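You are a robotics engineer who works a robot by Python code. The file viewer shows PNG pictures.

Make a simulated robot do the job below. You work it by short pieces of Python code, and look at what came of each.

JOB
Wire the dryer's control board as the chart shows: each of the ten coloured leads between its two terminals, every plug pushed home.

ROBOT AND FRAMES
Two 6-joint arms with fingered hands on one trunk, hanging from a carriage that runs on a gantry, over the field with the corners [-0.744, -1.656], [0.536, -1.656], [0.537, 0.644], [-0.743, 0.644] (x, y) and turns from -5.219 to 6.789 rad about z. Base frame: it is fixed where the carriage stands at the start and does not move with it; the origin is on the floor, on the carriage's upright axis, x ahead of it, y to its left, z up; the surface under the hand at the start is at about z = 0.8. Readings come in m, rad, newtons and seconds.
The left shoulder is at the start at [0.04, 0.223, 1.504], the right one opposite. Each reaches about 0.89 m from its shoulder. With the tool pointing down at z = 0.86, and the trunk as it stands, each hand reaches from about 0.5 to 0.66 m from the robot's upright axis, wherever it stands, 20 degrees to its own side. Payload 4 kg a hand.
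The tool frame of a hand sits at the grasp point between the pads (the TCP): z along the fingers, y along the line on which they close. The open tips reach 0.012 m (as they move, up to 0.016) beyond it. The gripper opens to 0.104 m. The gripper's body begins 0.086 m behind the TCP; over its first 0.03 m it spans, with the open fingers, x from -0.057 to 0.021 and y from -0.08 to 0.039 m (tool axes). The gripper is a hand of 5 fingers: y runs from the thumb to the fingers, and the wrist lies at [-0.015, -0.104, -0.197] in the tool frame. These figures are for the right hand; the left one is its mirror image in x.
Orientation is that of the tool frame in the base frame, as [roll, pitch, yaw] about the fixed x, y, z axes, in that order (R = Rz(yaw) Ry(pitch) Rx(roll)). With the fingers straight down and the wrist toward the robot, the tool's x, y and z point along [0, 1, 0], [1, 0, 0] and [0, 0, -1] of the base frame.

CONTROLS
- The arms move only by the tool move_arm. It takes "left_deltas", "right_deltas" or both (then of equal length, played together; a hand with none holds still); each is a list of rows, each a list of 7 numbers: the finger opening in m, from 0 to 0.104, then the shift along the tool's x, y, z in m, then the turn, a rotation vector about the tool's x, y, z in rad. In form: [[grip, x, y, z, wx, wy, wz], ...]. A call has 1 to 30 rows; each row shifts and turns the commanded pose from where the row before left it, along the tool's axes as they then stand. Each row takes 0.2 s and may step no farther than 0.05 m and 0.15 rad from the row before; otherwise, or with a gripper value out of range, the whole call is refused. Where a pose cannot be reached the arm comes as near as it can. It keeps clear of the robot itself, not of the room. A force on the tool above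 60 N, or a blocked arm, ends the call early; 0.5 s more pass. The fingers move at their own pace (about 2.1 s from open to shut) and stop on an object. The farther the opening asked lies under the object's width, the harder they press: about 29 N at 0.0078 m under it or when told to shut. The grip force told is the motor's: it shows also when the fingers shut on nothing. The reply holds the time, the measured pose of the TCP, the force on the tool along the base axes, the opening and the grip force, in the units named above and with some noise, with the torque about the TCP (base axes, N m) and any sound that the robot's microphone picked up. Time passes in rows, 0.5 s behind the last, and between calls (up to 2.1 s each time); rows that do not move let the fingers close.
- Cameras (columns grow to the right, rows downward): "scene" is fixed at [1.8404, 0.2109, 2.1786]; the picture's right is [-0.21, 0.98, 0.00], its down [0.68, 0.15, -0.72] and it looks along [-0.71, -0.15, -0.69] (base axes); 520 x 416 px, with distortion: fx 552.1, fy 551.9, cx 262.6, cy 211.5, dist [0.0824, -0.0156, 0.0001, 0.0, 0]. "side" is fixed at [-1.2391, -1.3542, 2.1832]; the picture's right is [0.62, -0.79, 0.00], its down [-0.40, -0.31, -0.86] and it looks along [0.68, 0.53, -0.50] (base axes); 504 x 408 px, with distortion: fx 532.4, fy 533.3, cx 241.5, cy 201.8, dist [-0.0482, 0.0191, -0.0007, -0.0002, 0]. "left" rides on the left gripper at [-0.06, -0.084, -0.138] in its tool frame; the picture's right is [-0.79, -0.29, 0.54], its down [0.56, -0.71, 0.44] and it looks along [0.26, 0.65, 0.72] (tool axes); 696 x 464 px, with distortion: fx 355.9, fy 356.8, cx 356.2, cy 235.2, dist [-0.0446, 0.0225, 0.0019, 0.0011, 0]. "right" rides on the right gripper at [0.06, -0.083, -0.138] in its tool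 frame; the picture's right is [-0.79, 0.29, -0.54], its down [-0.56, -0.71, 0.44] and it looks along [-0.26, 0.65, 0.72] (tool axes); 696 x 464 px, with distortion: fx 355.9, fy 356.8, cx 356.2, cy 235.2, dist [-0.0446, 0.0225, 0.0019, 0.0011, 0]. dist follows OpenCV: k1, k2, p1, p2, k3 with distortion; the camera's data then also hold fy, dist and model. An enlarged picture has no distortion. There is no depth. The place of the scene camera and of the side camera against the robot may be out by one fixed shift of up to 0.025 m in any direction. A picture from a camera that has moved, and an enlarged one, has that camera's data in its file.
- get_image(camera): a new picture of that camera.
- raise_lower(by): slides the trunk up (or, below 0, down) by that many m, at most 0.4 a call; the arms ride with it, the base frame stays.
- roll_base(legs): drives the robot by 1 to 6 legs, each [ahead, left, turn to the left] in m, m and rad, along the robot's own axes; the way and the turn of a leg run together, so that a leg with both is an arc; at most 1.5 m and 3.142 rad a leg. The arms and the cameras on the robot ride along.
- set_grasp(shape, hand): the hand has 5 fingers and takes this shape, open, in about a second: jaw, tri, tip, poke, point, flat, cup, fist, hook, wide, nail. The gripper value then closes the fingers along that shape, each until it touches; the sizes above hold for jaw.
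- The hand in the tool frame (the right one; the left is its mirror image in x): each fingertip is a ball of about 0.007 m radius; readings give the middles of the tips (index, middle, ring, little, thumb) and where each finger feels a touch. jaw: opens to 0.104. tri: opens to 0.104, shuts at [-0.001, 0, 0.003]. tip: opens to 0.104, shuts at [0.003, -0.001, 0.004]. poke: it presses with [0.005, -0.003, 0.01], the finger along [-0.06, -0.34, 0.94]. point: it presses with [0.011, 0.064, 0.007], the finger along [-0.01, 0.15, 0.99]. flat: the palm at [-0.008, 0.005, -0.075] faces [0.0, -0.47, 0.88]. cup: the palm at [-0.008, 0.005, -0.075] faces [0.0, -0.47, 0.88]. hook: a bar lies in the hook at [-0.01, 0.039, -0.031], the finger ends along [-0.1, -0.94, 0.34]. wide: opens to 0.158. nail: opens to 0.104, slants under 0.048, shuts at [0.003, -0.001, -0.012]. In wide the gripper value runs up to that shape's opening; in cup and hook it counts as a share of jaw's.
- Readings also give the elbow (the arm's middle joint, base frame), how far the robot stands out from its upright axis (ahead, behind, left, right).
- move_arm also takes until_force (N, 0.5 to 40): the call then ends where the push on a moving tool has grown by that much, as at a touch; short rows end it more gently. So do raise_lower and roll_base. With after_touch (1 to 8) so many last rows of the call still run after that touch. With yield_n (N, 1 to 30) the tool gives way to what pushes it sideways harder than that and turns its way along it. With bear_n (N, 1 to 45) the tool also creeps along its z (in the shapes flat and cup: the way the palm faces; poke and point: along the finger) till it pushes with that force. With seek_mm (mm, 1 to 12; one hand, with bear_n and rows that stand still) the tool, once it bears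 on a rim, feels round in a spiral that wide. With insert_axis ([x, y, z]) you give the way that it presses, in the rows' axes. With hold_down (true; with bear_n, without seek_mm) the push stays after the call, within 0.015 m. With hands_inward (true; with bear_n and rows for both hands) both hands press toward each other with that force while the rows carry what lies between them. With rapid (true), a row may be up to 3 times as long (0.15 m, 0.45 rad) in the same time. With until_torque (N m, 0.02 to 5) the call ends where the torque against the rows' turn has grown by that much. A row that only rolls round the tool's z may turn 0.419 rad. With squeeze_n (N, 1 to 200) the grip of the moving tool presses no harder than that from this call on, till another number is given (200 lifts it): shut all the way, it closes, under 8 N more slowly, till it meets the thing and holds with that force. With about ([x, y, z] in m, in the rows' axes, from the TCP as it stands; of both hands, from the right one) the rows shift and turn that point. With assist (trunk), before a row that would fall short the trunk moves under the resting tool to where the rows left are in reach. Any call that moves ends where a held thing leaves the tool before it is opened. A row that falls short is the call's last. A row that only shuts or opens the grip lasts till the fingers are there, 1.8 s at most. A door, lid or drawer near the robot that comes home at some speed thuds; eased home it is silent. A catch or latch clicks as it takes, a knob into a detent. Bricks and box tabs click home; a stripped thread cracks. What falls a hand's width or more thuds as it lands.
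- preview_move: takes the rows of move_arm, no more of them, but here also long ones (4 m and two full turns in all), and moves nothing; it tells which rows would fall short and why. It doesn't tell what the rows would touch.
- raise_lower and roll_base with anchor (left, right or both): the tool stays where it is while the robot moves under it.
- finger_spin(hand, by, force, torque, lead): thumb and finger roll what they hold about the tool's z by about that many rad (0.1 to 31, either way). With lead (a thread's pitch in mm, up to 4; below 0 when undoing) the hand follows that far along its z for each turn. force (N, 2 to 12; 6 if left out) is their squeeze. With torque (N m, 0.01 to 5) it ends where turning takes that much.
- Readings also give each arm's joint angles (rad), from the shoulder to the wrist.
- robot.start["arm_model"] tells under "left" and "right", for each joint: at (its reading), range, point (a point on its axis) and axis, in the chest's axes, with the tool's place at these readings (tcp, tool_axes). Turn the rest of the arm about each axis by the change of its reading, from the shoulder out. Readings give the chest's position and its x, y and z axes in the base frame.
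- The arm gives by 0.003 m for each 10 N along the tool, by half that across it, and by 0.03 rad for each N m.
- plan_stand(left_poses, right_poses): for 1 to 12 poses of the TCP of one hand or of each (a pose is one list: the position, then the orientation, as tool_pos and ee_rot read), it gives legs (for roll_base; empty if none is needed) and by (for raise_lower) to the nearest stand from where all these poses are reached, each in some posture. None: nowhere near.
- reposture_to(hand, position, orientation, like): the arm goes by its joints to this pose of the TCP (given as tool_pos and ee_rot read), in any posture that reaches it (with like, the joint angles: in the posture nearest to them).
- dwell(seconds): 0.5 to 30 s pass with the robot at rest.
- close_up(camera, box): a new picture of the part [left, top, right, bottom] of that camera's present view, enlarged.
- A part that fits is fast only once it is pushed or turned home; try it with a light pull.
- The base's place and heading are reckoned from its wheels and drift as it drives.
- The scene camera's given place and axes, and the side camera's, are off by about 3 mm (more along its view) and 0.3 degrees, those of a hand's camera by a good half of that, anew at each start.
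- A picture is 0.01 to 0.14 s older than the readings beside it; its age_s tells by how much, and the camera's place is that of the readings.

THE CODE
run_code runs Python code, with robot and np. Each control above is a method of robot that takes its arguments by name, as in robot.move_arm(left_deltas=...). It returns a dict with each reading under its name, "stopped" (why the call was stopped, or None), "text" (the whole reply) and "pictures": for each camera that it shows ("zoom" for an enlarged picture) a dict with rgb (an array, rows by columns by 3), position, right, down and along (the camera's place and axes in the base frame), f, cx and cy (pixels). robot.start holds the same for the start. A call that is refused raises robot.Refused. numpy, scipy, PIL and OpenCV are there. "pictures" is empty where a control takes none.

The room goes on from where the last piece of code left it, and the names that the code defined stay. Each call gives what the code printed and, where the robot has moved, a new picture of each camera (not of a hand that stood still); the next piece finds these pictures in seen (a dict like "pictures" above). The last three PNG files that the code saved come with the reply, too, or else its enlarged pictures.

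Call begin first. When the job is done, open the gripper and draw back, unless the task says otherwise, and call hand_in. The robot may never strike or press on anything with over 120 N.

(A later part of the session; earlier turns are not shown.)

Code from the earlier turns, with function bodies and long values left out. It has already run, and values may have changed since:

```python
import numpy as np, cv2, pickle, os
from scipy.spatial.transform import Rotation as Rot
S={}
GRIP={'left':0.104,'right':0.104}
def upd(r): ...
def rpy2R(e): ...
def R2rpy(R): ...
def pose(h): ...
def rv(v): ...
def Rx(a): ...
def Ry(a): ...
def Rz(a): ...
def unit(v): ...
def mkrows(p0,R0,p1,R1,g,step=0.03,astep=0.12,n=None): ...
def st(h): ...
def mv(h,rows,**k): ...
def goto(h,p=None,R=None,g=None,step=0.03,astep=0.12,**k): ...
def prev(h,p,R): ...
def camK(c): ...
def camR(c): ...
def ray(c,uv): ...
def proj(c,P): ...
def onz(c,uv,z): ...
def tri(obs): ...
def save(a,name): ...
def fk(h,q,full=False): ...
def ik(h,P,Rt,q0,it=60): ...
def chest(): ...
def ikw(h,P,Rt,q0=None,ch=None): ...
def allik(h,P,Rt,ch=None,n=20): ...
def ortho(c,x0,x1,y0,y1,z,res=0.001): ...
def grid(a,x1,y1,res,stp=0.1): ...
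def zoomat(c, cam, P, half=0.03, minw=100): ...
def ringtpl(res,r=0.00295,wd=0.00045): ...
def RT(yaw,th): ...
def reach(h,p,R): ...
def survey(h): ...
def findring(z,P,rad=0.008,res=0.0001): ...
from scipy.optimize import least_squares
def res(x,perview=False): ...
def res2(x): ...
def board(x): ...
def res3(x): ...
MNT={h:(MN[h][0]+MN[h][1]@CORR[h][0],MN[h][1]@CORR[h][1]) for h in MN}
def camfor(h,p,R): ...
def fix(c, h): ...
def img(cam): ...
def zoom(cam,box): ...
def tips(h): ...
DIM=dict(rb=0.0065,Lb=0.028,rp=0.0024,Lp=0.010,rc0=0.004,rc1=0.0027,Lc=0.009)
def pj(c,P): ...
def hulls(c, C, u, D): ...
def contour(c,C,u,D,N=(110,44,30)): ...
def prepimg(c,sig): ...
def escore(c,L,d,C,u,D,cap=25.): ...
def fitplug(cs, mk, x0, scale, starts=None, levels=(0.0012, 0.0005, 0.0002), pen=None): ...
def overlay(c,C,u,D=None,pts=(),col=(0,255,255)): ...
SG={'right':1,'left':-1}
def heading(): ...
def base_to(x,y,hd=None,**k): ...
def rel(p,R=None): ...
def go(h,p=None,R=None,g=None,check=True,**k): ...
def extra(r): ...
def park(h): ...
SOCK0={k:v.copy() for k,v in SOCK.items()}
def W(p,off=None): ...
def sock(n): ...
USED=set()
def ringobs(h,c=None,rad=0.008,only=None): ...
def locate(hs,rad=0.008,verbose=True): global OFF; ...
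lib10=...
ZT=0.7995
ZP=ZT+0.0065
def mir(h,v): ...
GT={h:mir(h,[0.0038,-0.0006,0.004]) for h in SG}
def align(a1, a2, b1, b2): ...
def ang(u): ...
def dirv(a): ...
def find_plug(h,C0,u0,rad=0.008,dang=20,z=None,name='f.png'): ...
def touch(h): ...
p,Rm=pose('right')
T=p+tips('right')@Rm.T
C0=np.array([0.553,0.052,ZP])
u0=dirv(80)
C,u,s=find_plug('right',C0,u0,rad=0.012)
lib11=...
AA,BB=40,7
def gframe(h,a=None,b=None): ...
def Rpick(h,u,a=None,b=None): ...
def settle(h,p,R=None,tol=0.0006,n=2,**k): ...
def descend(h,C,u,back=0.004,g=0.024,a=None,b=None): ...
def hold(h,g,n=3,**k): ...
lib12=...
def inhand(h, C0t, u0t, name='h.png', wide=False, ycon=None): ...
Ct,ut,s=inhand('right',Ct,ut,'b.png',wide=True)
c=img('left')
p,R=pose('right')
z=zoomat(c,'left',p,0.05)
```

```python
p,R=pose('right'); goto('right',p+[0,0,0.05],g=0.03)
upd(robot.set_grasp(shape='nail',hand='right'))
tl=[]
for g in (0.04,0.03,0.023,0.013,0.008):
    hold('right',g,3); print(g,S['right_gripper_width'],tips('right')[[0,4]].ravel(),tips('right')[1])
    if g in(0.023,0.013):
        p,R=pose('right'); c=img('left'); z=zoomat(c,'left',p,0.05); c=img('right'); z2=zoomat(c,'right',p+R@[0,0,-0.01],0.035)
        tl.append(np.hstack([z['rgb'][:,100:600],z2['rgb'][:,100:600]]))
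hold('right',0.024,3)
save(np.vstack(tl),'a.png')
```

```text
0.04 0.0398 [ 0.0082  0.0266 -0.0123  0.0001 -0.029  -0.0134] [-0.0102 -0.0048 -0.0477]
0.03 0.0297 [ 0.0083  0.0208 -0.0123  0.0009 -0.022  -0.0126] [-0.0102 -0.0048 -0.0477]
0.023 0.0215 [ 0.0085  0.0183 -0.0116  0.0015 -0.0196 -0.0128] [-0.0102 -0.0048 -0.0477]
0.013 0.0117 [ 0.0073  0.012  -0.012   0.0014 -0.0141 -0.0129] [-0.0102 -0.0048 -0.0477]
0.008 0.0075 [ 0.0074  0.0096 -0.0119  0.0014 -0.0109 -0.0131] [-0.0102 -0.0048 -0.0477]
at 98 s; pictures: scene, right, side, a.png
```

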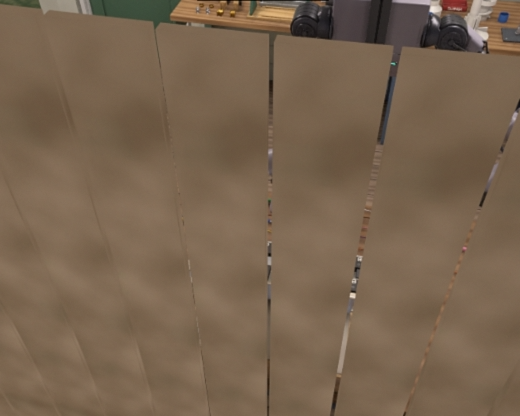

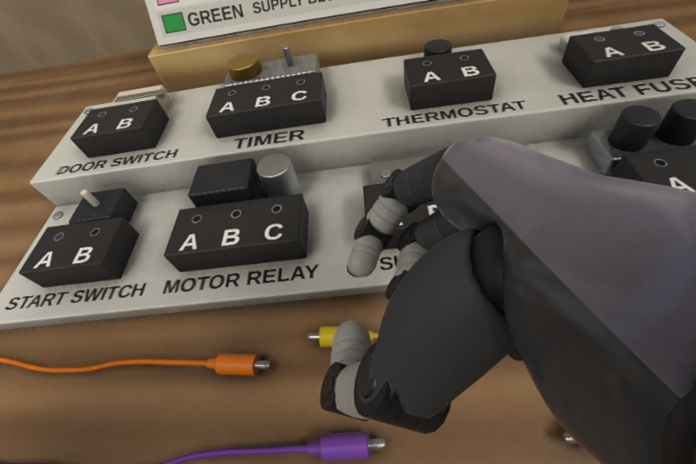

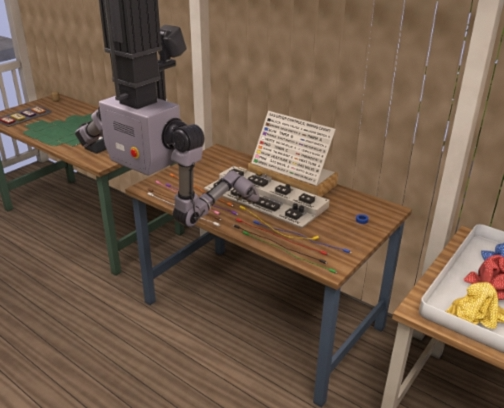

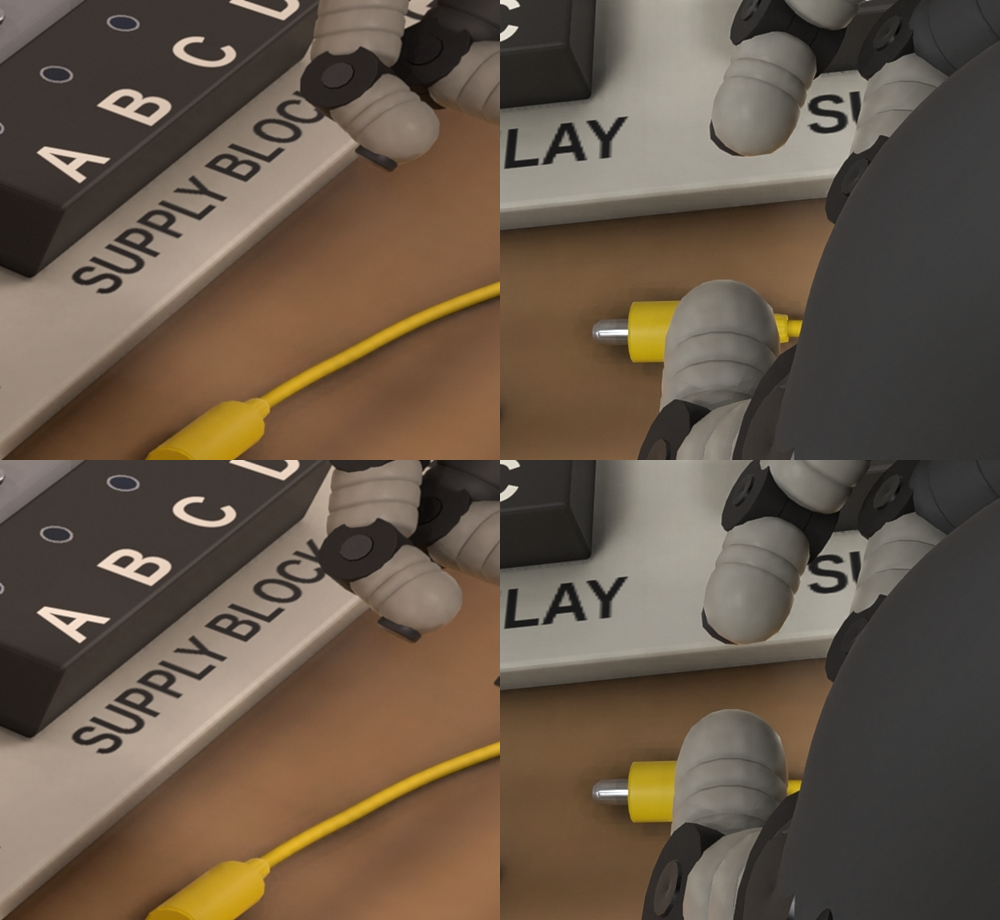

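```python
upd(robot.set_grasp(shape='tip',hand='right'))
hold('right',0.024,6)
R=Rpick('right',u); go('right',C-u*0.05+[0,0,0.04],R)
C,u,s=find_plug('right',C,u,rad=0.008,name=None)
P,R=descend('right',C,u,back=0.003,g=0.022)
p,R=pose('right'); goto('right',p+[0,0,-0.0005],R)
print(S['right_wrist_force'],tips('right')[[0,4]].ravel())
r=hold('right',0.0,4,squeeze_n=5); st('right'); print(touch('right'),tips('right')[[0,4]].ravel()); extra(r)
p,R=pose('right'); Ct,ut=R.T@(C-p),R.T@u; print(Ct,ut)
Ct,ut,s=inhand('right',Ct,ut,'a.png')
goto('right',p+[0,0,0.04],step=0.008); st('right'); print(touch('right'),tips('right')[[0,4]].ravel())
Ct,ut,s=inhand('right',Ct,ut,'b.png',wide=True)
c=img('left'); p,R=pose('right'); z=zoomat(c,'left',p,0.05); save(overlay(z,p+R@Ct,R@ut),'c.png')
```

```text
plug [0.5546 0.0694 0.806 ] ang 85.8 score 0.53
down: off [ 1.4186 -0.0887  3.4562] tips z [0.8096 0.8096] touch None stop True
[-0.9, -0.4, 1.4] [ 0.007   0.0178  0.0041  0.     -0.0185  0.0035]
right p [0.5529 0.0618 0.8089] rpy [-2.979 -0.691  1.183] F [-1.5, 1.1, 3.9] w 0.0096 gf 5.1 stop None t 109.3
[[0.0043, 0.0048, 0.0047], -, -, -, [-0.0016, -0.0109, 0.0079]] [ 0.0064  0.0087  0.0043  0.0018 -0.0133  0.0028]
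   | left_mean force: [-0.09, 0.05, -0.07]
   | right_mean force: [-1.08, -0.09, 3.57]
   | right_touch: [[0.0043, 0.0048, 0.0047], -, -, -, [-0.0016, -0.0109, 0.0079]]
[ 0.0041 -0.0002  0.0073] [ 0.7327 -0.2077  0.6481]
inhand C [ 3.7281 -2.1399  6.9162] u [ 0.7225 -0.1631  0.6719] tilt 42.9 pinch back 2.0, axis off n 0.2, across -2.7 score 0.32
right p [0.5526 0.059  0.8469] rpy [-2.982 -0.687  1.185] F [0.2, 0.9, 0.2] w 0.0063 gf 2.8 stop None t 111.2
[[0.0036, 0.0047, 0.0064], -, -, -, [0.0007, -0.006, 0.0048]] [ 0.0059  0.0098  0.0039  0.0012 -0.0128  0.0036]
inhand C [ 2.8087 -0.5136  9.2086] u [ 0.7032 -0.1761  0.6888] tilt 44.4 pinch back 3.1, axis off n 0.9, across -4.6 score 0.30
at 111 s; pictures: scene, right, side, a.png, b.png, c.png
```

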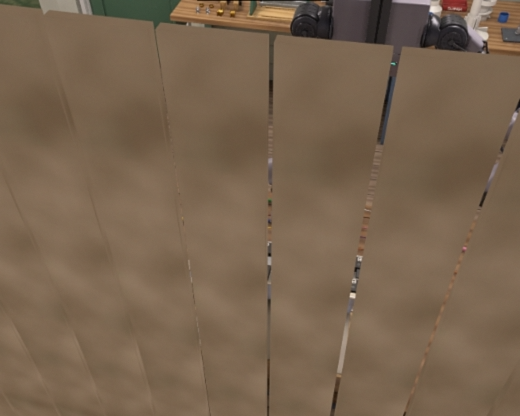

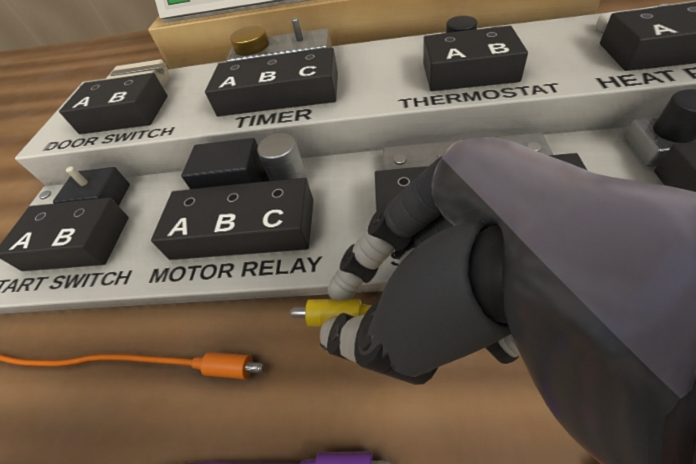

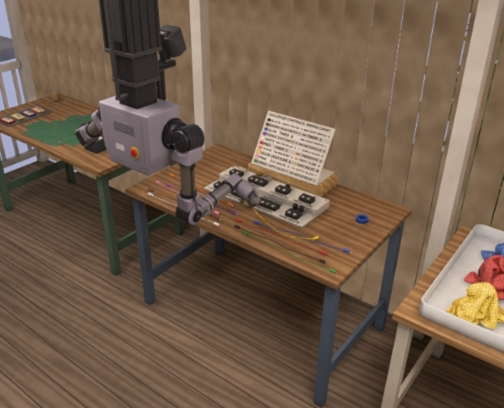

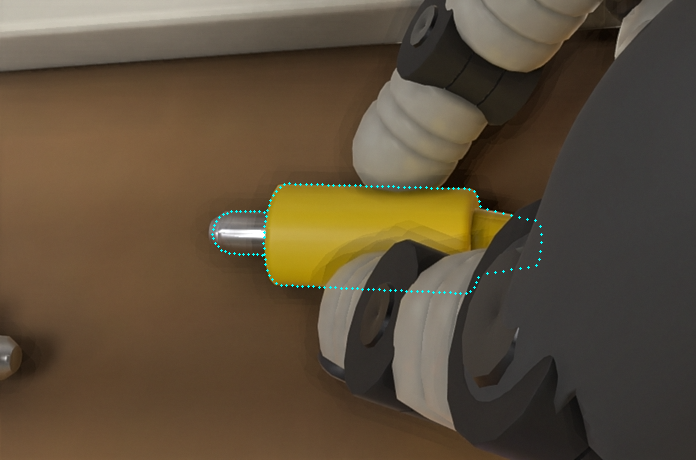

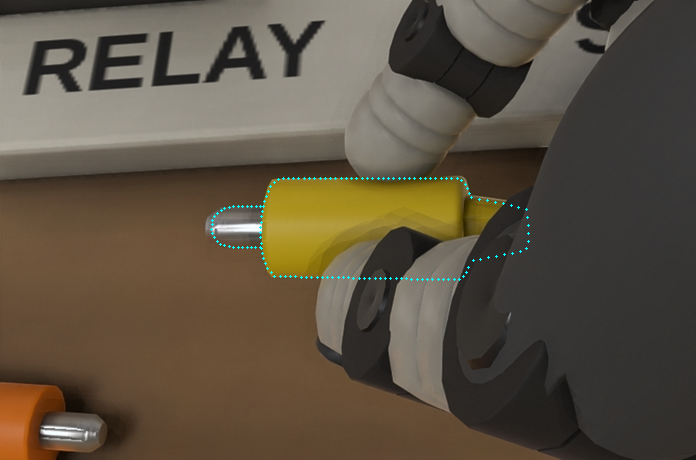

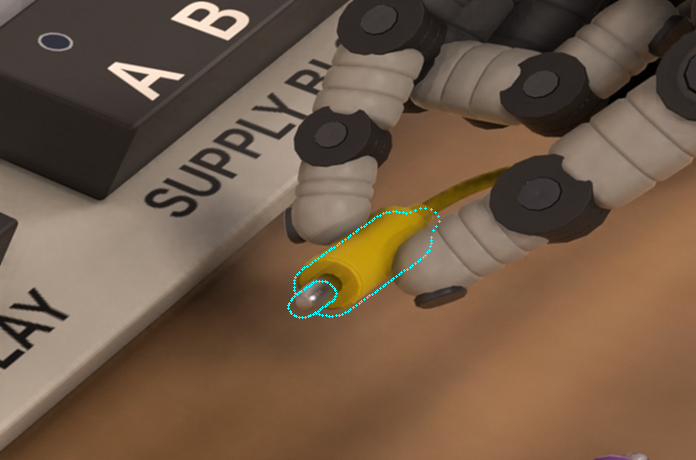

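```python
p,R=pose('right'); goto('right',p+[0,0,-0.028],step=0.008)
def rep(h,tag=''):
    print(tag,'t',S['time_s'],'w',S[h+'_gripper_width'],'gf',S[h+'_grasp_force'],'F',S[h+'_wrist_force'],'tips',tips(h)[[0,4]].ravel()*1000,'touch',touch(h),S['stopped'] or '')
rep('right')
Ct,ut,s=inhand('right',Ct,ut,None)
for i in range(3):
    upd(robot.dwell(seconds=3)); rep('right'); Ct,ut,s=inhand('right',Ct,ut,'a.png')
c=img('left'); p,R=pose('right'); z=zoomat(c,'left',p,0.035); save(overlay(z,p+R@Ct,R@ut),'c.png')
```

```text
t 112.3 w 0.0063 gf 2.8 F [-0.4, -0.6, -0.6] tips [  5.9   9.8   3.9   1.2 -12.8   3.6] touch [[0.0038, 0.0047, 0.006], -, -, -, [0.0007, -0.0061, 0.0048]] 
inhand C [ 2.8599 -0.6088  9.0514] u [ 0.7037 -0.1817  0.6869] tilt 44.3 pinch back 3.0, axis off n 0.9, across -4.4 score 0.31
 t 115.8 w 0.0063 gf 3.3 F [-0.1, -0.3, -0.1] tips [  5.9   9.8   3.9   1.2 -12.8   3.6] touch [[0.0039, 0.0055, 0.0059], -, -, -, [0.0014, -0.0061, 0.0038]] 
inhand C [ 2.8506 -0.6108  9.0249] u [ 0.7036 -0.183   0.6866] tilt 44.3 pinch back 3.0, axis off n 0.9, across -4.4 score 0.30
 t 118.8 w 0.0063 gf 3.0 F [0.1, -0.7, 0.6] tips [  5.9   9.8   3.9   1.2 -12.8   3.6] touch [[0.0041, 0.0049, 0.0061], -, -, -, [0.0013, -0.0055, 0.0045]] 
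inhand C [ 2.7672 -0.3634  9.7571] u [ 0.7624 -0.2405  0.6007] tilt 38.2 pinch back 2.7, axis off n 1.2, across -5.4 score 0.31
 t 121.8 w 0.0063 gf 2.6 F [1.0, -0.3, 0.6] tips [  5.9   9.8   3.9   1.2 -12.8   3.6] touch [[0.0032, 0.0048, 0.0062], -, -, -, [0.0017, -0.0065, 0.0049]] 
inhand C [ 3.2237 -0.9396  8.2146] u [ 0.75   -0.25    0.6123] tilt 39.2 pinch back 2.3, axis off n 0.7, across -3.8 score 0.31
at 122 s; pictures: scene, right, side, a.png, c.png
```

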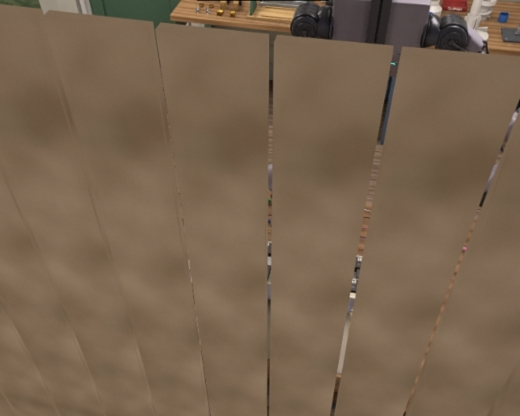

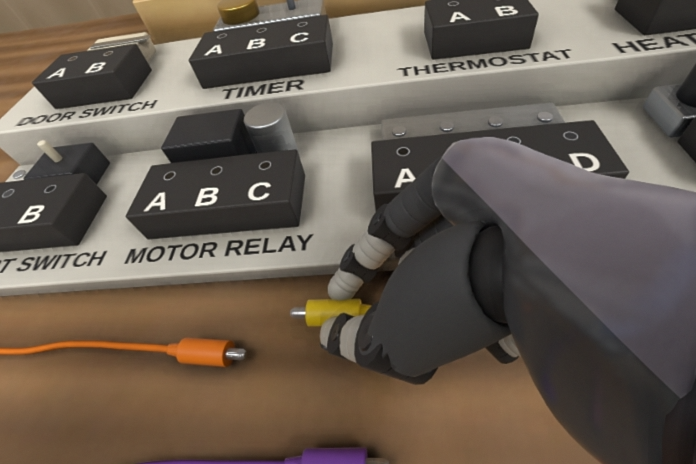

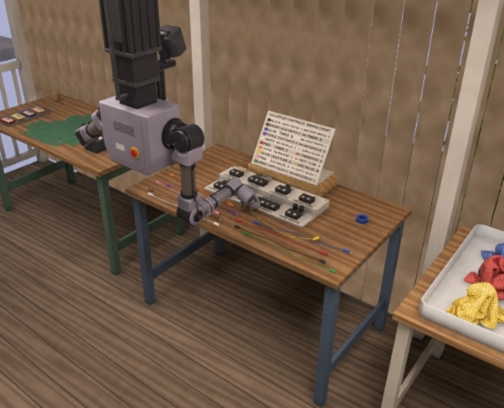

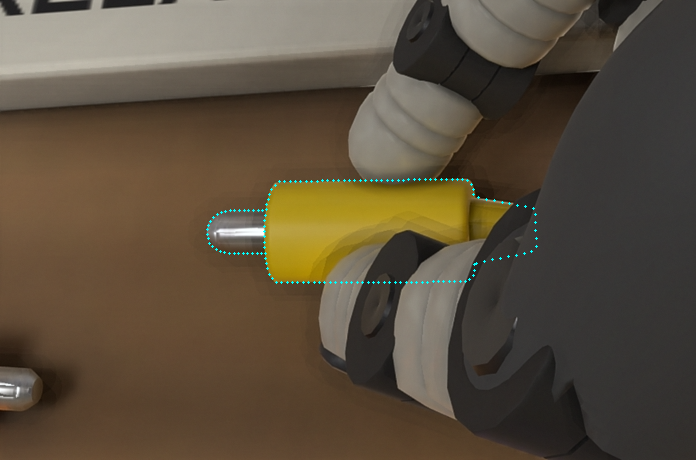

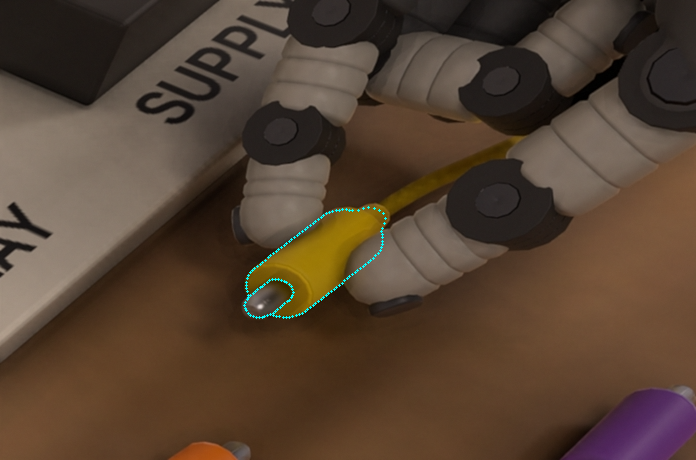

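```python
for sq in (5,7,10,14):
    r=hold('right',0.0,5,squeeze_n=sq); rep('right','sq %d'%sq)
    if r['stopped']: break
c=img('left'); p,R=pose('right'); z=zoomat(c,'left',p,0.035); save(overlay(z,p+R@Ct,R@ut),'c.png')
c=img('right'); z=zoomat(c,'right',p,0.035); save(overlay(z,p+R@Ct,R@ut),'a.png')
```

```text
sq 5 t 122.9 w 0.0063 gf 2.8 F [0.0, 0.2, -1.1] tips [  5.9   9.8   3.9   1.2 -12.8   3.6] touch [[0.0046, 0.0046, 0.005], -, -, -, [0.001, -0.0058, 0.0044]] 
sq 7 t 124.0 w 0.0064 gf 3.1 F [0.0, 0.5, -0.4] tips [  5.8   9.2   3.8   2.1 -12.8   4.3] touch [[0.0042, 0.0051, 0.0053], -, -, -, [0.0022, -0.0069, 0.005]] 
sq 10 t 125.1 w 0.0055 gf 4.1 F [-0.5, 0.8, -0.7] tips [  5.8   9.2   3.8   0.8 -12.6   3.9] touch [[0.004, 0.0045, 0.0051], -, -, -, [0.0013, -0.0071, 0.0052]] 
sq 14 t 126.2 w 0.0055 gf 6.6 F [-0.9, -0.3, -0.5] tips [  5.8   9.2   3.8   0.6 -11.5   2.6] touch [[0.0041, 0.0055, 0.0053], -, -, -, [0.0003, -0.0069, 0.0054]]
at 126 s; pictures: scene, side, c.png, a.png
```

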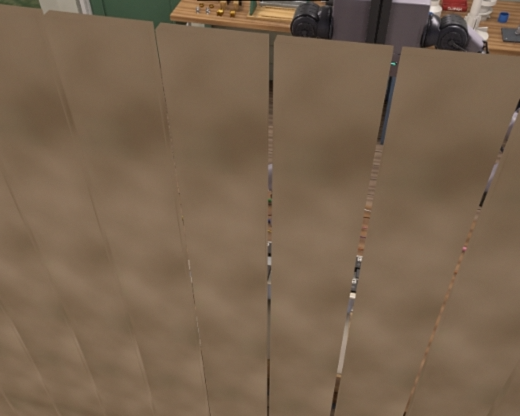

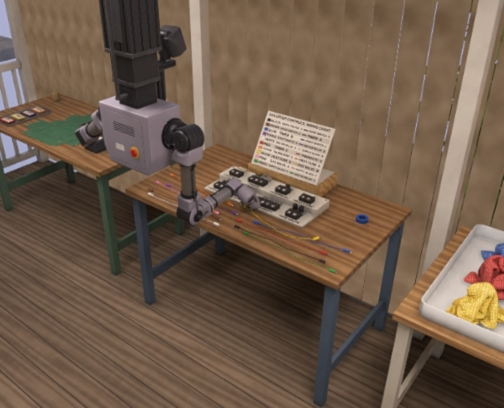

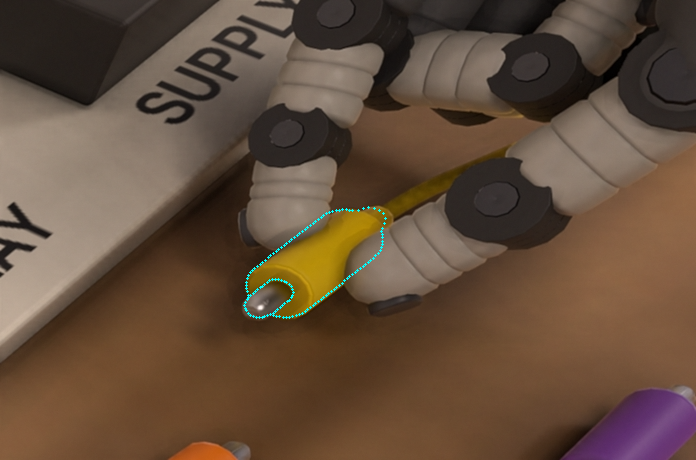

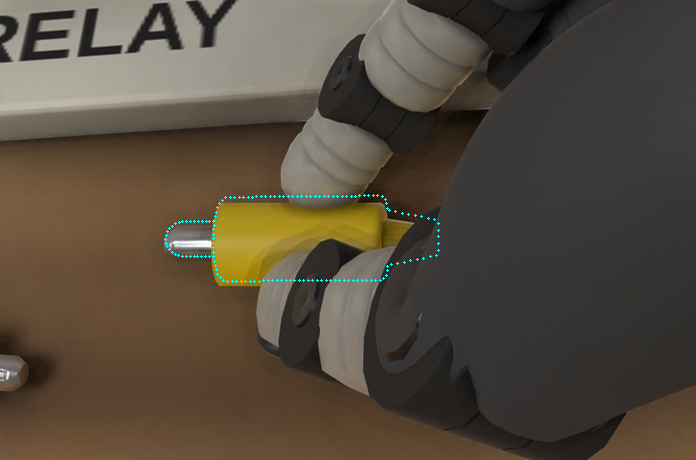

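```python
lib13=r'''
NT={h:unit(mir(h,[0.23,0.973,0.0])) for h in SG}
def Rins(h,ut,yaw): return align(ut,NT[h],[0,0,-1],dirv(yaw))
def tipof(Ct,ut): return Ct+ut*(DIM['Lb']/2+DIM['Lp'])
def rep(h,tag=''):
    print(tag,'t',S['time_s'],'w',S[h+'_gripper_width'],'gf',S[h+'_grasp_force'],'F',S[h+'_wrist_force'],'tips',tips(h)[[0,4]].ravel()*1000,'touch',touch(h),(S['stopped'] or '')[:90])
def sock_in_tool(h,n,rad=0.006):
    # socket n in the tool frame, by all rings this camera sees
    ob=ringobs(h,rad=rad); p,R=pose(h)
    if not ob: print('no rings'); return None
    c=ob[0][1]; o=np.array(c['position']); Rc=camR(c)
    def X(x,m): return rv(x[3:]).T@(sock(m)+x[:3]-o)
    def f(x):
        out=[]
        for m,z,Q,s in ob:
            d=unit(Q-o); e=X(x,m); out+=list((e-d*(e@d))/0.00008)
        return np.r_[out,x[:2]/0.002,x[2]/0.0007,x[3:]/0.002]
    s=least_squares(f,np.zeros(6),x_scale=0.001,loss='soft_l1')
    St=MNT[h][0]+MNT[h][1]@(Rc.T@X(s.x,n))
    print('rings',[m for m,*_ in ob],'shift',(p+R@St-sock(n))*1000,'rms %.2f'%(f(s.x)[:-6].std()*0.08))
    return St
'''
open('lib13.py','w').write(lib13); exec(lib13)
h='right'
Ct,ut,s=inhand(h,Ct,ut,None)
p,R=pose(h); go(h,p+[0,-0.02,0.11],step=0.015)
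locate(['right'])
Ri=Rins(h,ut,35); tgt=sock('GasB')+[0,0,0.05]-Ri@tipof(Ct,ut)
print(ikw(h,tgt,Ri))
go(h,tgt+[-0.02,0,0.02],Ri,step=0.02,astep=0.1); go(h,tgt,Ri); rep(h); print(S['right_joint angles'],S['right_elbow'])
Ct,ut,s=inhand(h,Ct,ut,'a.png',wide=True)
St=sock_in_tool(h,'GasB')
p,R=pose(h); print('tip->socket',R@(St-tipof(Ct,ut))*1000,'axis',R@ut)
c=img('side'); z=zoomat(c,'side',sock('GasB')+[0,0,0.03],0.05,minw=70); save(z['rgb'],'b.png')
z=zoomat(c,'side',sock('GasB')+[-0.1,0,0.03],0.25,minw=70); save(z['rgb'],'c.png')
```

```text
inhand C [ 2.3649  0.0267 11.3531] u [ 0.765  -0.2441  0.596 ] tilt 37.9 pinch back 3.9, axis off n 1.5, across -7.1 score 0.30
locate 14 OFF mm/mrad [-0.8088  0.3367 -0.3723 -0.8092] rms 0.04
(array([ 0.0114,  0.1494,  0.    ,  1.5533, -0.4947, -0.4166, -0.2552]), True)
 t 133.7 w 0.006 gf 6.1 F [-0.1, -0.2, -0.4] tips [  6.3   8.2   4.1   0.6 -11.5   2.6] touch [[0.004, 0.0042, 0.0057], -, -, -, [0.0008, -0.0072, 0.0051]] 
[0.014, 0.148, 0.0, 1.545, -0.501, -0.407, -0.241] [0.1473, -0.0661, 1.014]
inhand C [ 2.6286 -0.776   9.7888] u [ 0.774  -0.2603  0.5772] tilt 36.7 pinch back 2.9, axis off n 1.1, across -5.8 score 0.30
rings ['ThermoB', 'FuseA', 'FuseB', 'GasA', 'GasB'] shift [1.089  0.3301 0.4433] rms 0.01
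tip->socket [  3.7956  -2.3999 -48.4765] axis [-0.0197  0.0194 -0.9996]
at 134 s; pictures: scene, right, side, a.png, b.png, c.png
```

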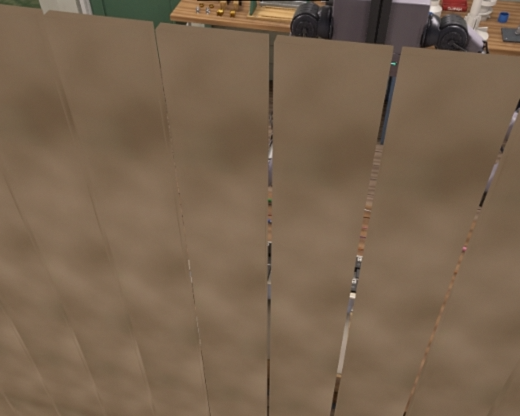

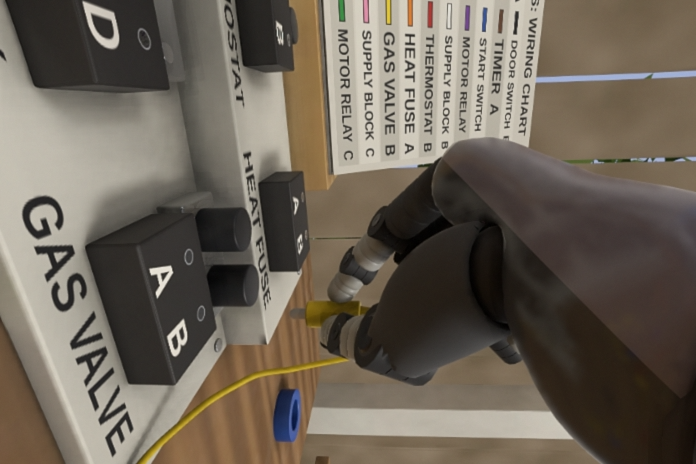

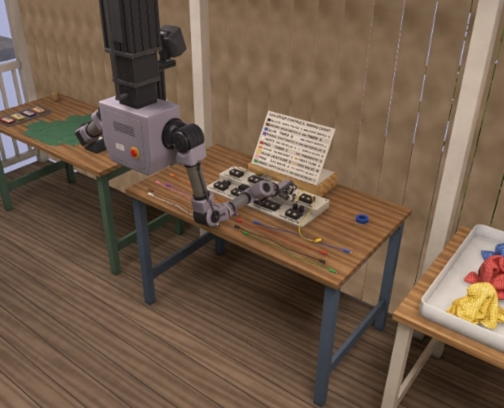

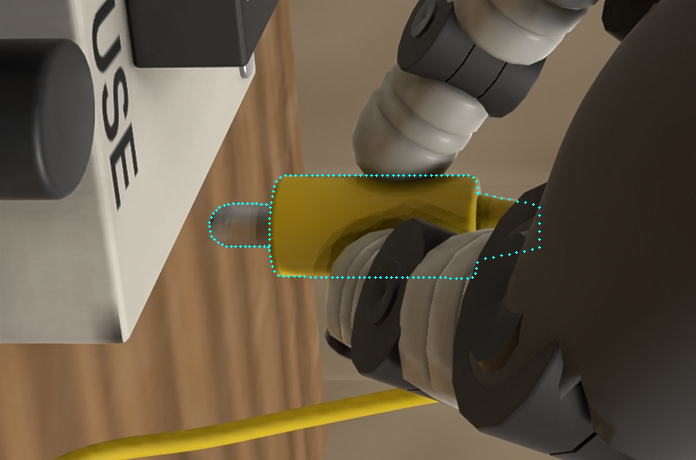

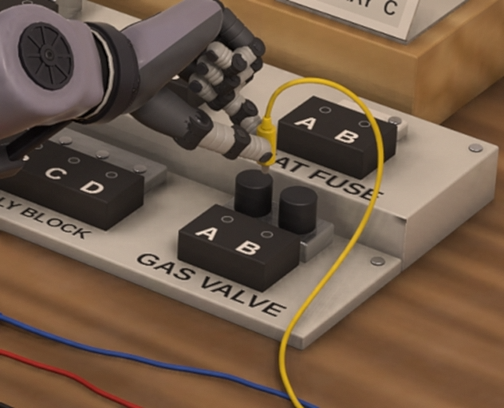

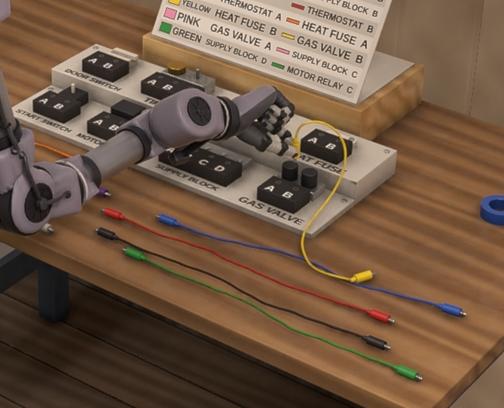

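```python
lib14=r'''
def sidecal(n,verbose=False):
    # side zoom about socket n, shifted so that free rings nearby fall on their model places
    c=img('side'); z=zoomat(c,'side',sock(n)+[0,0,0.012],0.03,minw=60)
    global SIDEOFF
    z['position']=np.array(z['position'])+SIDEOFF
    return z
SIDEOFF=np.zeros(3)
'''
exec(lib14)
p,R=pose(h); d=R@(St-tipof(Ct,ut)); goto(h,p+d+[0,0,0.007],step=0.01)
Ct,ut,s=inhand(h,Ct,ut,None)
St=sock_in_tool(h,'GasB')
p,R=pose(h); print('tip->socket',R@(St-tipof(Ct,ut))*1000,'axis',R@ut); rep(h)
c=img(h); z=zoomat(c,h,sock('GasB')+[0,0,0.015],0.028); save(overlay(z,p+R@Ct,R@ut,pts=[p+R@St]),'a.png')
z=sidecal('GasB'); print(z['f'],z['rgb'].shape)
for n in ('GasA','GasB','FuseA','FuseB'):
    Q,s,r,a=findring(z,sock(n),rad=0.03,res=0.0002); print(n,Q-sock(n),s,proj(z,sock(n)))
save(z['rgb'].repeat(2,0).repeat(2,1),'b.png'); zs=z
```

```text
inhand C [ 2.2676 -0.3073 10.9654] u [ 0.7691 -0.273   0.5779] tilt 36.9 pinch back 3.3, axis off n 0.9, across -7.2 score 0.35
no rings
Traceback (most recent call last):
  File "code31", line 15, in <module>
    p,R=pose(h); print('tip->socket',R@(St-tipof(Ct,ut))*1000,'axis',R@ut); rep(h)
                                        ~~^~~~~~~~~~~~~
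TypeError: unsupported operand type(s) for -: 'NoneType' and 'float'
at 135 s; pictures: scene, right, side, 411_zoom.png, 413_zoom.png, 414_zoom.png
```

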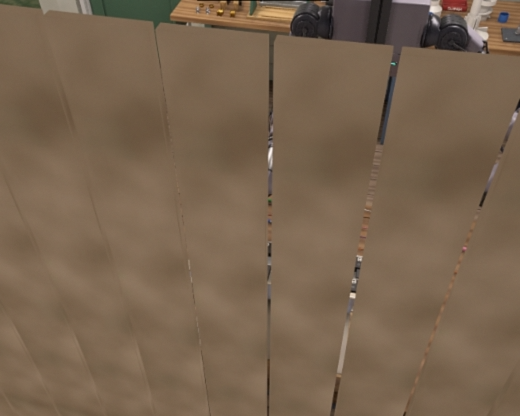

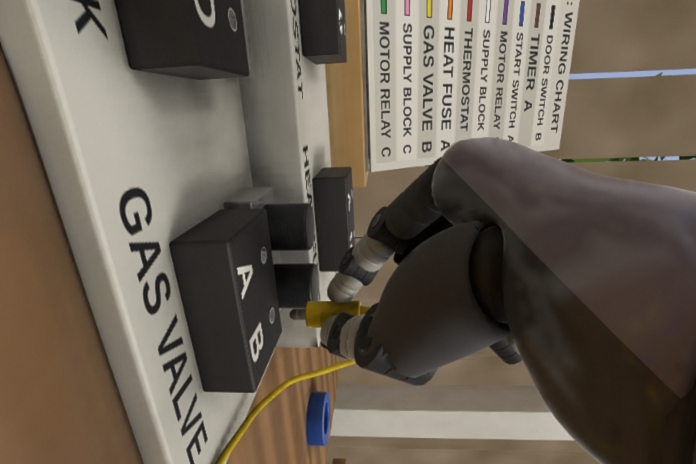

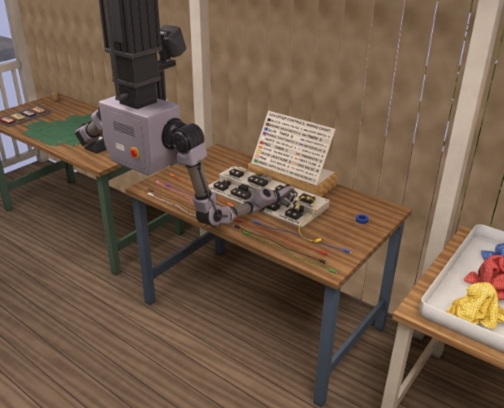

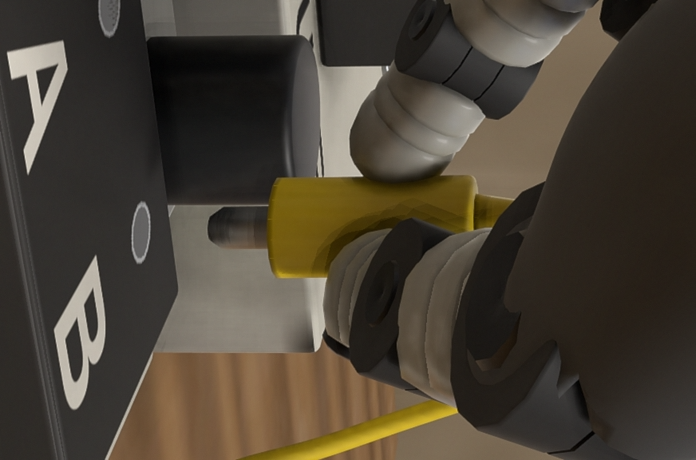

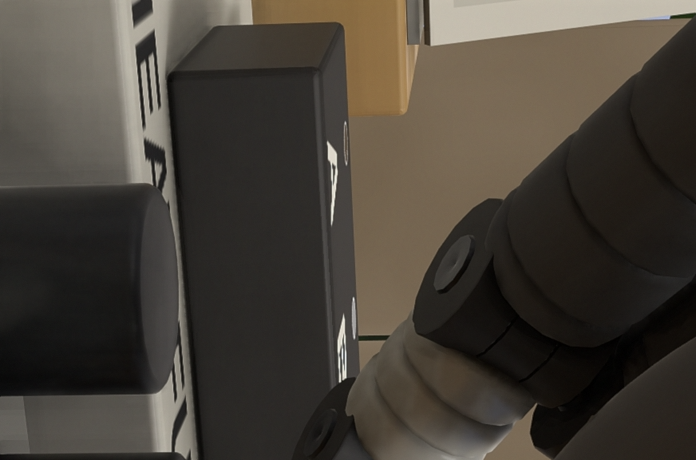

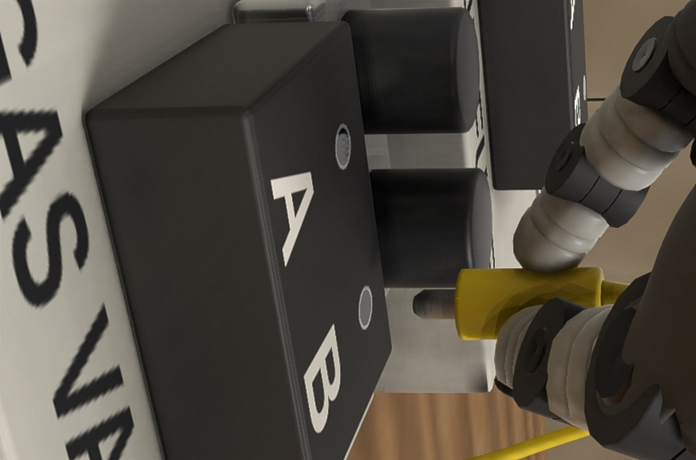

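```python
lib14=r'''
def findring(z,P,rad=0.008,res=0.0001):
    m=rad+0.0055
    a=ortho(z,P[0]-m,P[0]+m,P[1]-m,P[1]+m,P[2],res)
    g=cv2.cvtColor(a,cv2.COLOR_RGB2GRAY).astype(np.float32)
    best=None; r=0.00365
    n=int(0.0052/res); gg=np.arange(-n,n+1)*res; D=np.hypot(*np.meshgrid(gg,gg))
    for k in (-0.15,0.1,0.45,0.8):
        T=(np.exp(-((D-r)/0.0004)**2)+k*np.clip((r-D)/0.0005,0,1)).astype(np.float32)
        M=cv2.matchTemplate(g,T,cv2.TM_CCOEFF_NORMED)
        _,s,_,loc=cv2.minMaxLoc(M)
        if best is None or s>best[0]: best=(s,loc,k,n)
    s,loc,k,n=best
    Q=np.array([P[0]+m-(loc[1]+n)*res,P[1]+m-(loc[0]+n)*res,P[2]])
    return Q,s,k,a
def sidez(P,half=0.03):
    c=img('side'); c['position']=np.array(c['position'])+SIDEOFF
    z=zoomat(c,'side',P,half,minw=60); z['position']=np.array(z['position'])+SIDEOFF
    return z
SIDEOFF=np.zeros(3)
'''
open('lib14.py','w').write(lib14); exec(lib14)
St=sock_in_tool(h,'GasB')
p,R=pose(h); print('tip->socket',R@(St-tipof(Ct,ut))*1000,'axis',R@ut); rep(h)
c=img(h); z=zoomat(c,h,sock('GasB')+[0,0,0.015],0.028); save(overlay(z,p+R@Ct,R@ut,pts=[p+R@St]),'a.png')
z=sidez(sock('GasB')+[0,0,0.012]); print(z['f'],z['rgb'].shape)
for n in ('GasA','GasB','FuseA','FuseB'):
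    Q,s,r,a=findring(z,sock(n),rad=0.03,res=0.0002); print(n,Q-sock(n),s,proj(z,sock(n)))
save(z['rgb'].repeat(2,0).repeat(2,1),'b.png'); zs=z
```

```text
rings ['FuseB', 'GasA', 'GasB'] shift [ 1.0268 -1.0101 -0.2296] rms 0.00
tip->socket [-3.664   1.6297 -7.7389] axis [-0.0299  0.0104 -0.9995]
 t 135.2 w 0.0051 gf 6.3 F [-0.1, 0.1, -1.2] tips [  6.6   9.2   3.7   0.6 -11.5   2.6] touch [[0.0041, 0.0047, 0.0057], -, -, -, [0.0016, -0.007, 0.0046]] 
4443.9 (408, 504, 3)
GasA [ 0.0175 -0.0039  0.    ] 0.874160647392273 [201.2154 202.071 ]
GasB [0.0175 0.0281 0.    ] 0.8742325901985168 [247.213  219.7954]
FuseA [ 0.0181 -0.0041  0.    ] 0.7481341361999512 [315.4971  74.5979]
FuseB [0.0181 0.0279 0.    ] 0.7486847043037415 [361.0967  91.0593]
at 135 s; pictures: a.png, b.png
```

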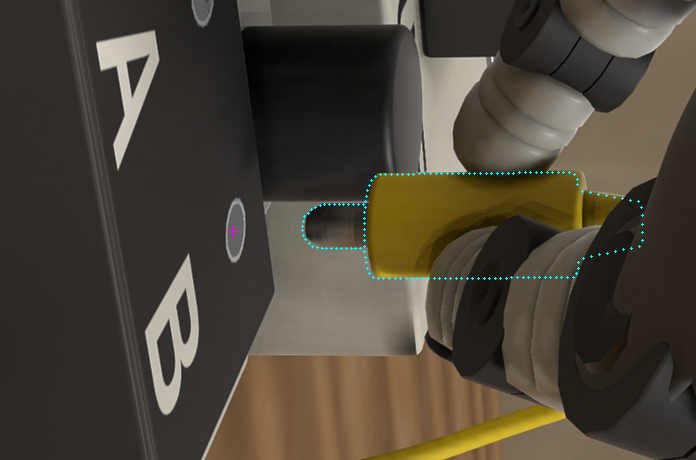

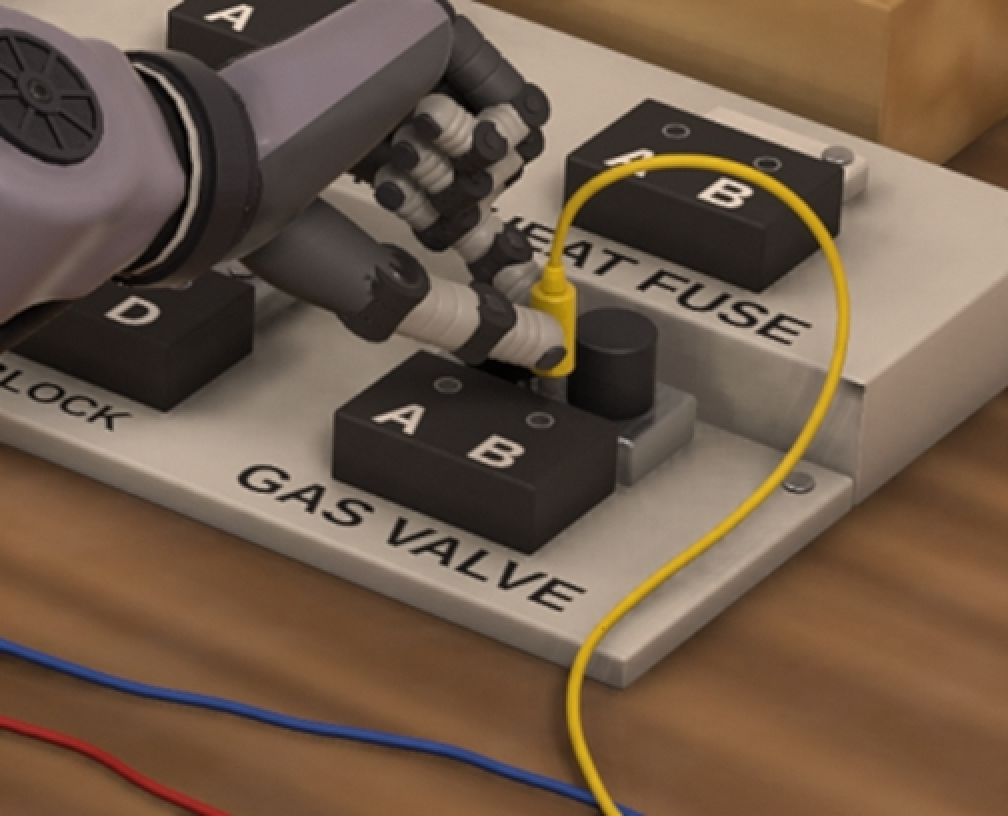

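```python
lib15=r'''
def side_on(n,half=0.03,rad=0.005):
    # side zoom at socket n, shifted so that the nearest visible free rings fall on the model
    global SIDEOFF
    z=sidez(sock(n)+[0,0,0.012],half); ds=[]
    for m in SOCK0:
        if m in USED or np.linalg.norm(sock(m)-sock(n))>0.14: continue
        uv=proj(z,sock(m))
        if not(15<uv[0]<z['rgb'].shape[1]-15 and 15<uv[1]<z['rgb'].shape[0]-15): continue
        Q,s,k,a=findring(z,sock(m),rad=rad,res=0.0002)
        if s>0.7: ds.append(Q-sock(m))
    if ds:
        d=np.median(ds,0); z['position']=z['position']-d; SIDEOFF=SIDEOFF-d
    z['nr']=len(ds)
    return z
'''
open('lib15.py','w').write(lib15); exec(lib15)
SIDEOFF=np.array([-0.0177,0.004,0])
def both(h,n,Ct,ut,St):
    p,R=pose(h); zs=side_on(n); c=img(h); zi=zoomat(c,h,p+R@Ct+[0,0,-0.005],0.03)
    sh=sock(n)-(p+R@St); Rc=R@MNT[h][1]
    zi.update(position=p+R@MNT[h][0]+sh,right=Rc[:,0],down=Rc[:,1],along=Rc[:,2])
    C0=p+R@Ct+sh; u0=R@ut
    mk=lambda x:(C0+x[:3],unit(u0+[x[3],x[4],0]),DIM)
    v=unit(C0-zi['position'])
    starts=[np.r_[v*k,a*v[0],a*v[1]] for k in np.arange(-0.003,0.0031,0.001) for a in (-0.1,-0.05,0,0.05,0.1)]
    x,s=fitplug([zi,zs],mk,np.zeros(5),[.001,.001,.001,.05,.05],starts,levels=(0.0005,0.0003,0.0002))
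    C,u,_=mk(x); print('both: nr',zs['nr'],'shift',x[:3]*1000,'axis',u,'tip->socket',(sock(n)-tipof(C,u))*1000,'score %.2f'%s)
    uv=proj(zs,C).astype(int); a=overlay(dict(zs,rgb=cv2.resize(zs['rgb'],None,fx=3,fy=3,interpolation=cv2.INTER_CUBIC),f=zs['f']*3,cx=zs['cx']*3+1,cy=zs['cy']*3+1),C,u,pts=[sock(n)])
    a=a[max(0,uv[1]*3-200):,max(0,uv[0]*3-160):][:460,:320]
    save(np.hstack([overlay(zi,C,u,pts=[sock(n)]),a]),'a.png')
    return R.T@(C-p-sh),R.T@u
Ct2,ut2=both(h,'GasB',Ct,ut,St); print(Ct2*1000,ut2)
```

```text
both: nr 3 shift [-1.5987  0.9636  0.37  ] axis [ 0.0174 -0.0202 -0.9996] tip->socket [-3.1051  1.3374 -8.1057] score 0.41
[ 2.768  -1.1773  9.3486] [ 0.7448 -0.2454  0.6205]
at 135 s; pictures: a.png
```

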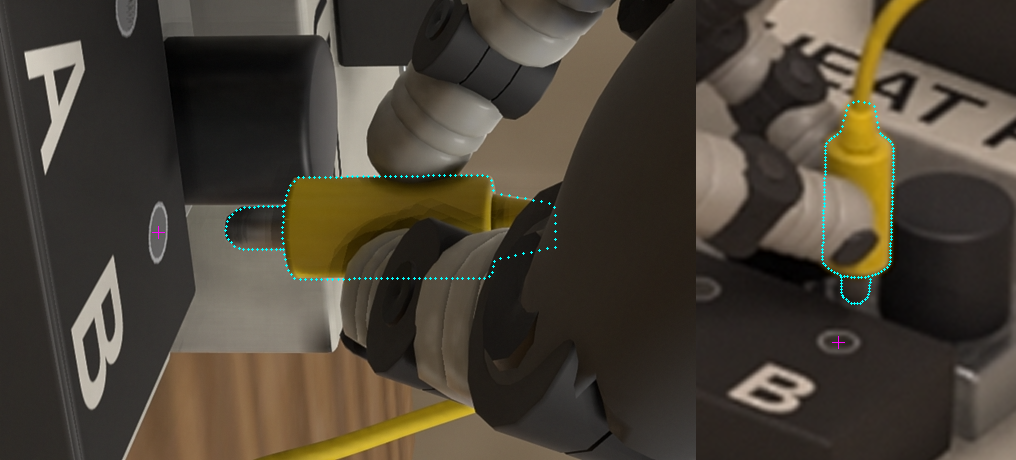

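```python
lib16=r'''
def nudge(h,d,n=1,still=0,g=None,**k):
    p,R=pose(h); g=GRIP[h] if g is None else g
    rows=[[g]+list(map(float,R.T@np.array(d,float)/n))+[0,0,0]]*n+[[g,0,0,0,0,0,0]]*still
    return mv(h,rows,**k)
def mf(h): return np.array(S.get(h+'_mean force',S[h+'_wrist_force']))
'''
open('lib16.py','w').write(lib16); exec(lib16)
Ct,ut=Ct2,ut2
p0,R0=pose(h)
nudge(h,[-0.0031,0.0013,-0.005],n=2,still=3); print((pose(h)[0]-p0)*1000,mf(h))
St=sock_in_tool(h,'GasB'); Ct,ut=both(h,'GasB',Ct,ut,St)
p,R=pose(h); d=R@(St-tipof(Ct,ut)); print(d*1000)
if np.hypot(*d[:2])<0.0012:
    nudge(h,[d[0],d[1],0])
    for i in range(8):
        r=nudge(h,[0,0,-0.001],still=3); print(i,(pose(h)[0]-p)*1000,mf(h),S['right_grasp_force'],tips(h)[[0,4]].ravel()*1000,r['stopped'])
        if mf(h)[2]>3: break
    extra(r)
    c=img(h); z=zoomat(c,h,sock('GasB')+[0,0,0.012],0.028); zs=side_on('GasB'); save(np.hstack([z['rgb'][:408],zs['rgb']]),'b.png')
```

```text
[-4.4  2.  -4.2] [ 0.27 -0.01 -0.1 ]
rings ['GasA', 'GasB'] shift [0.3574 0.4136 0.6066] rms 0.01
both: nr 4 shift [-0.7004  0.3931  0.2487] axis [ 0.0165 -0.0113 -0.9998] tip->socket [ 1.3444  0.1737 -3.3148] score 0.42
[ 1.3444  0.1737 -3.3148]
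at 136 s; pictures: scene, right, side, a.png
```

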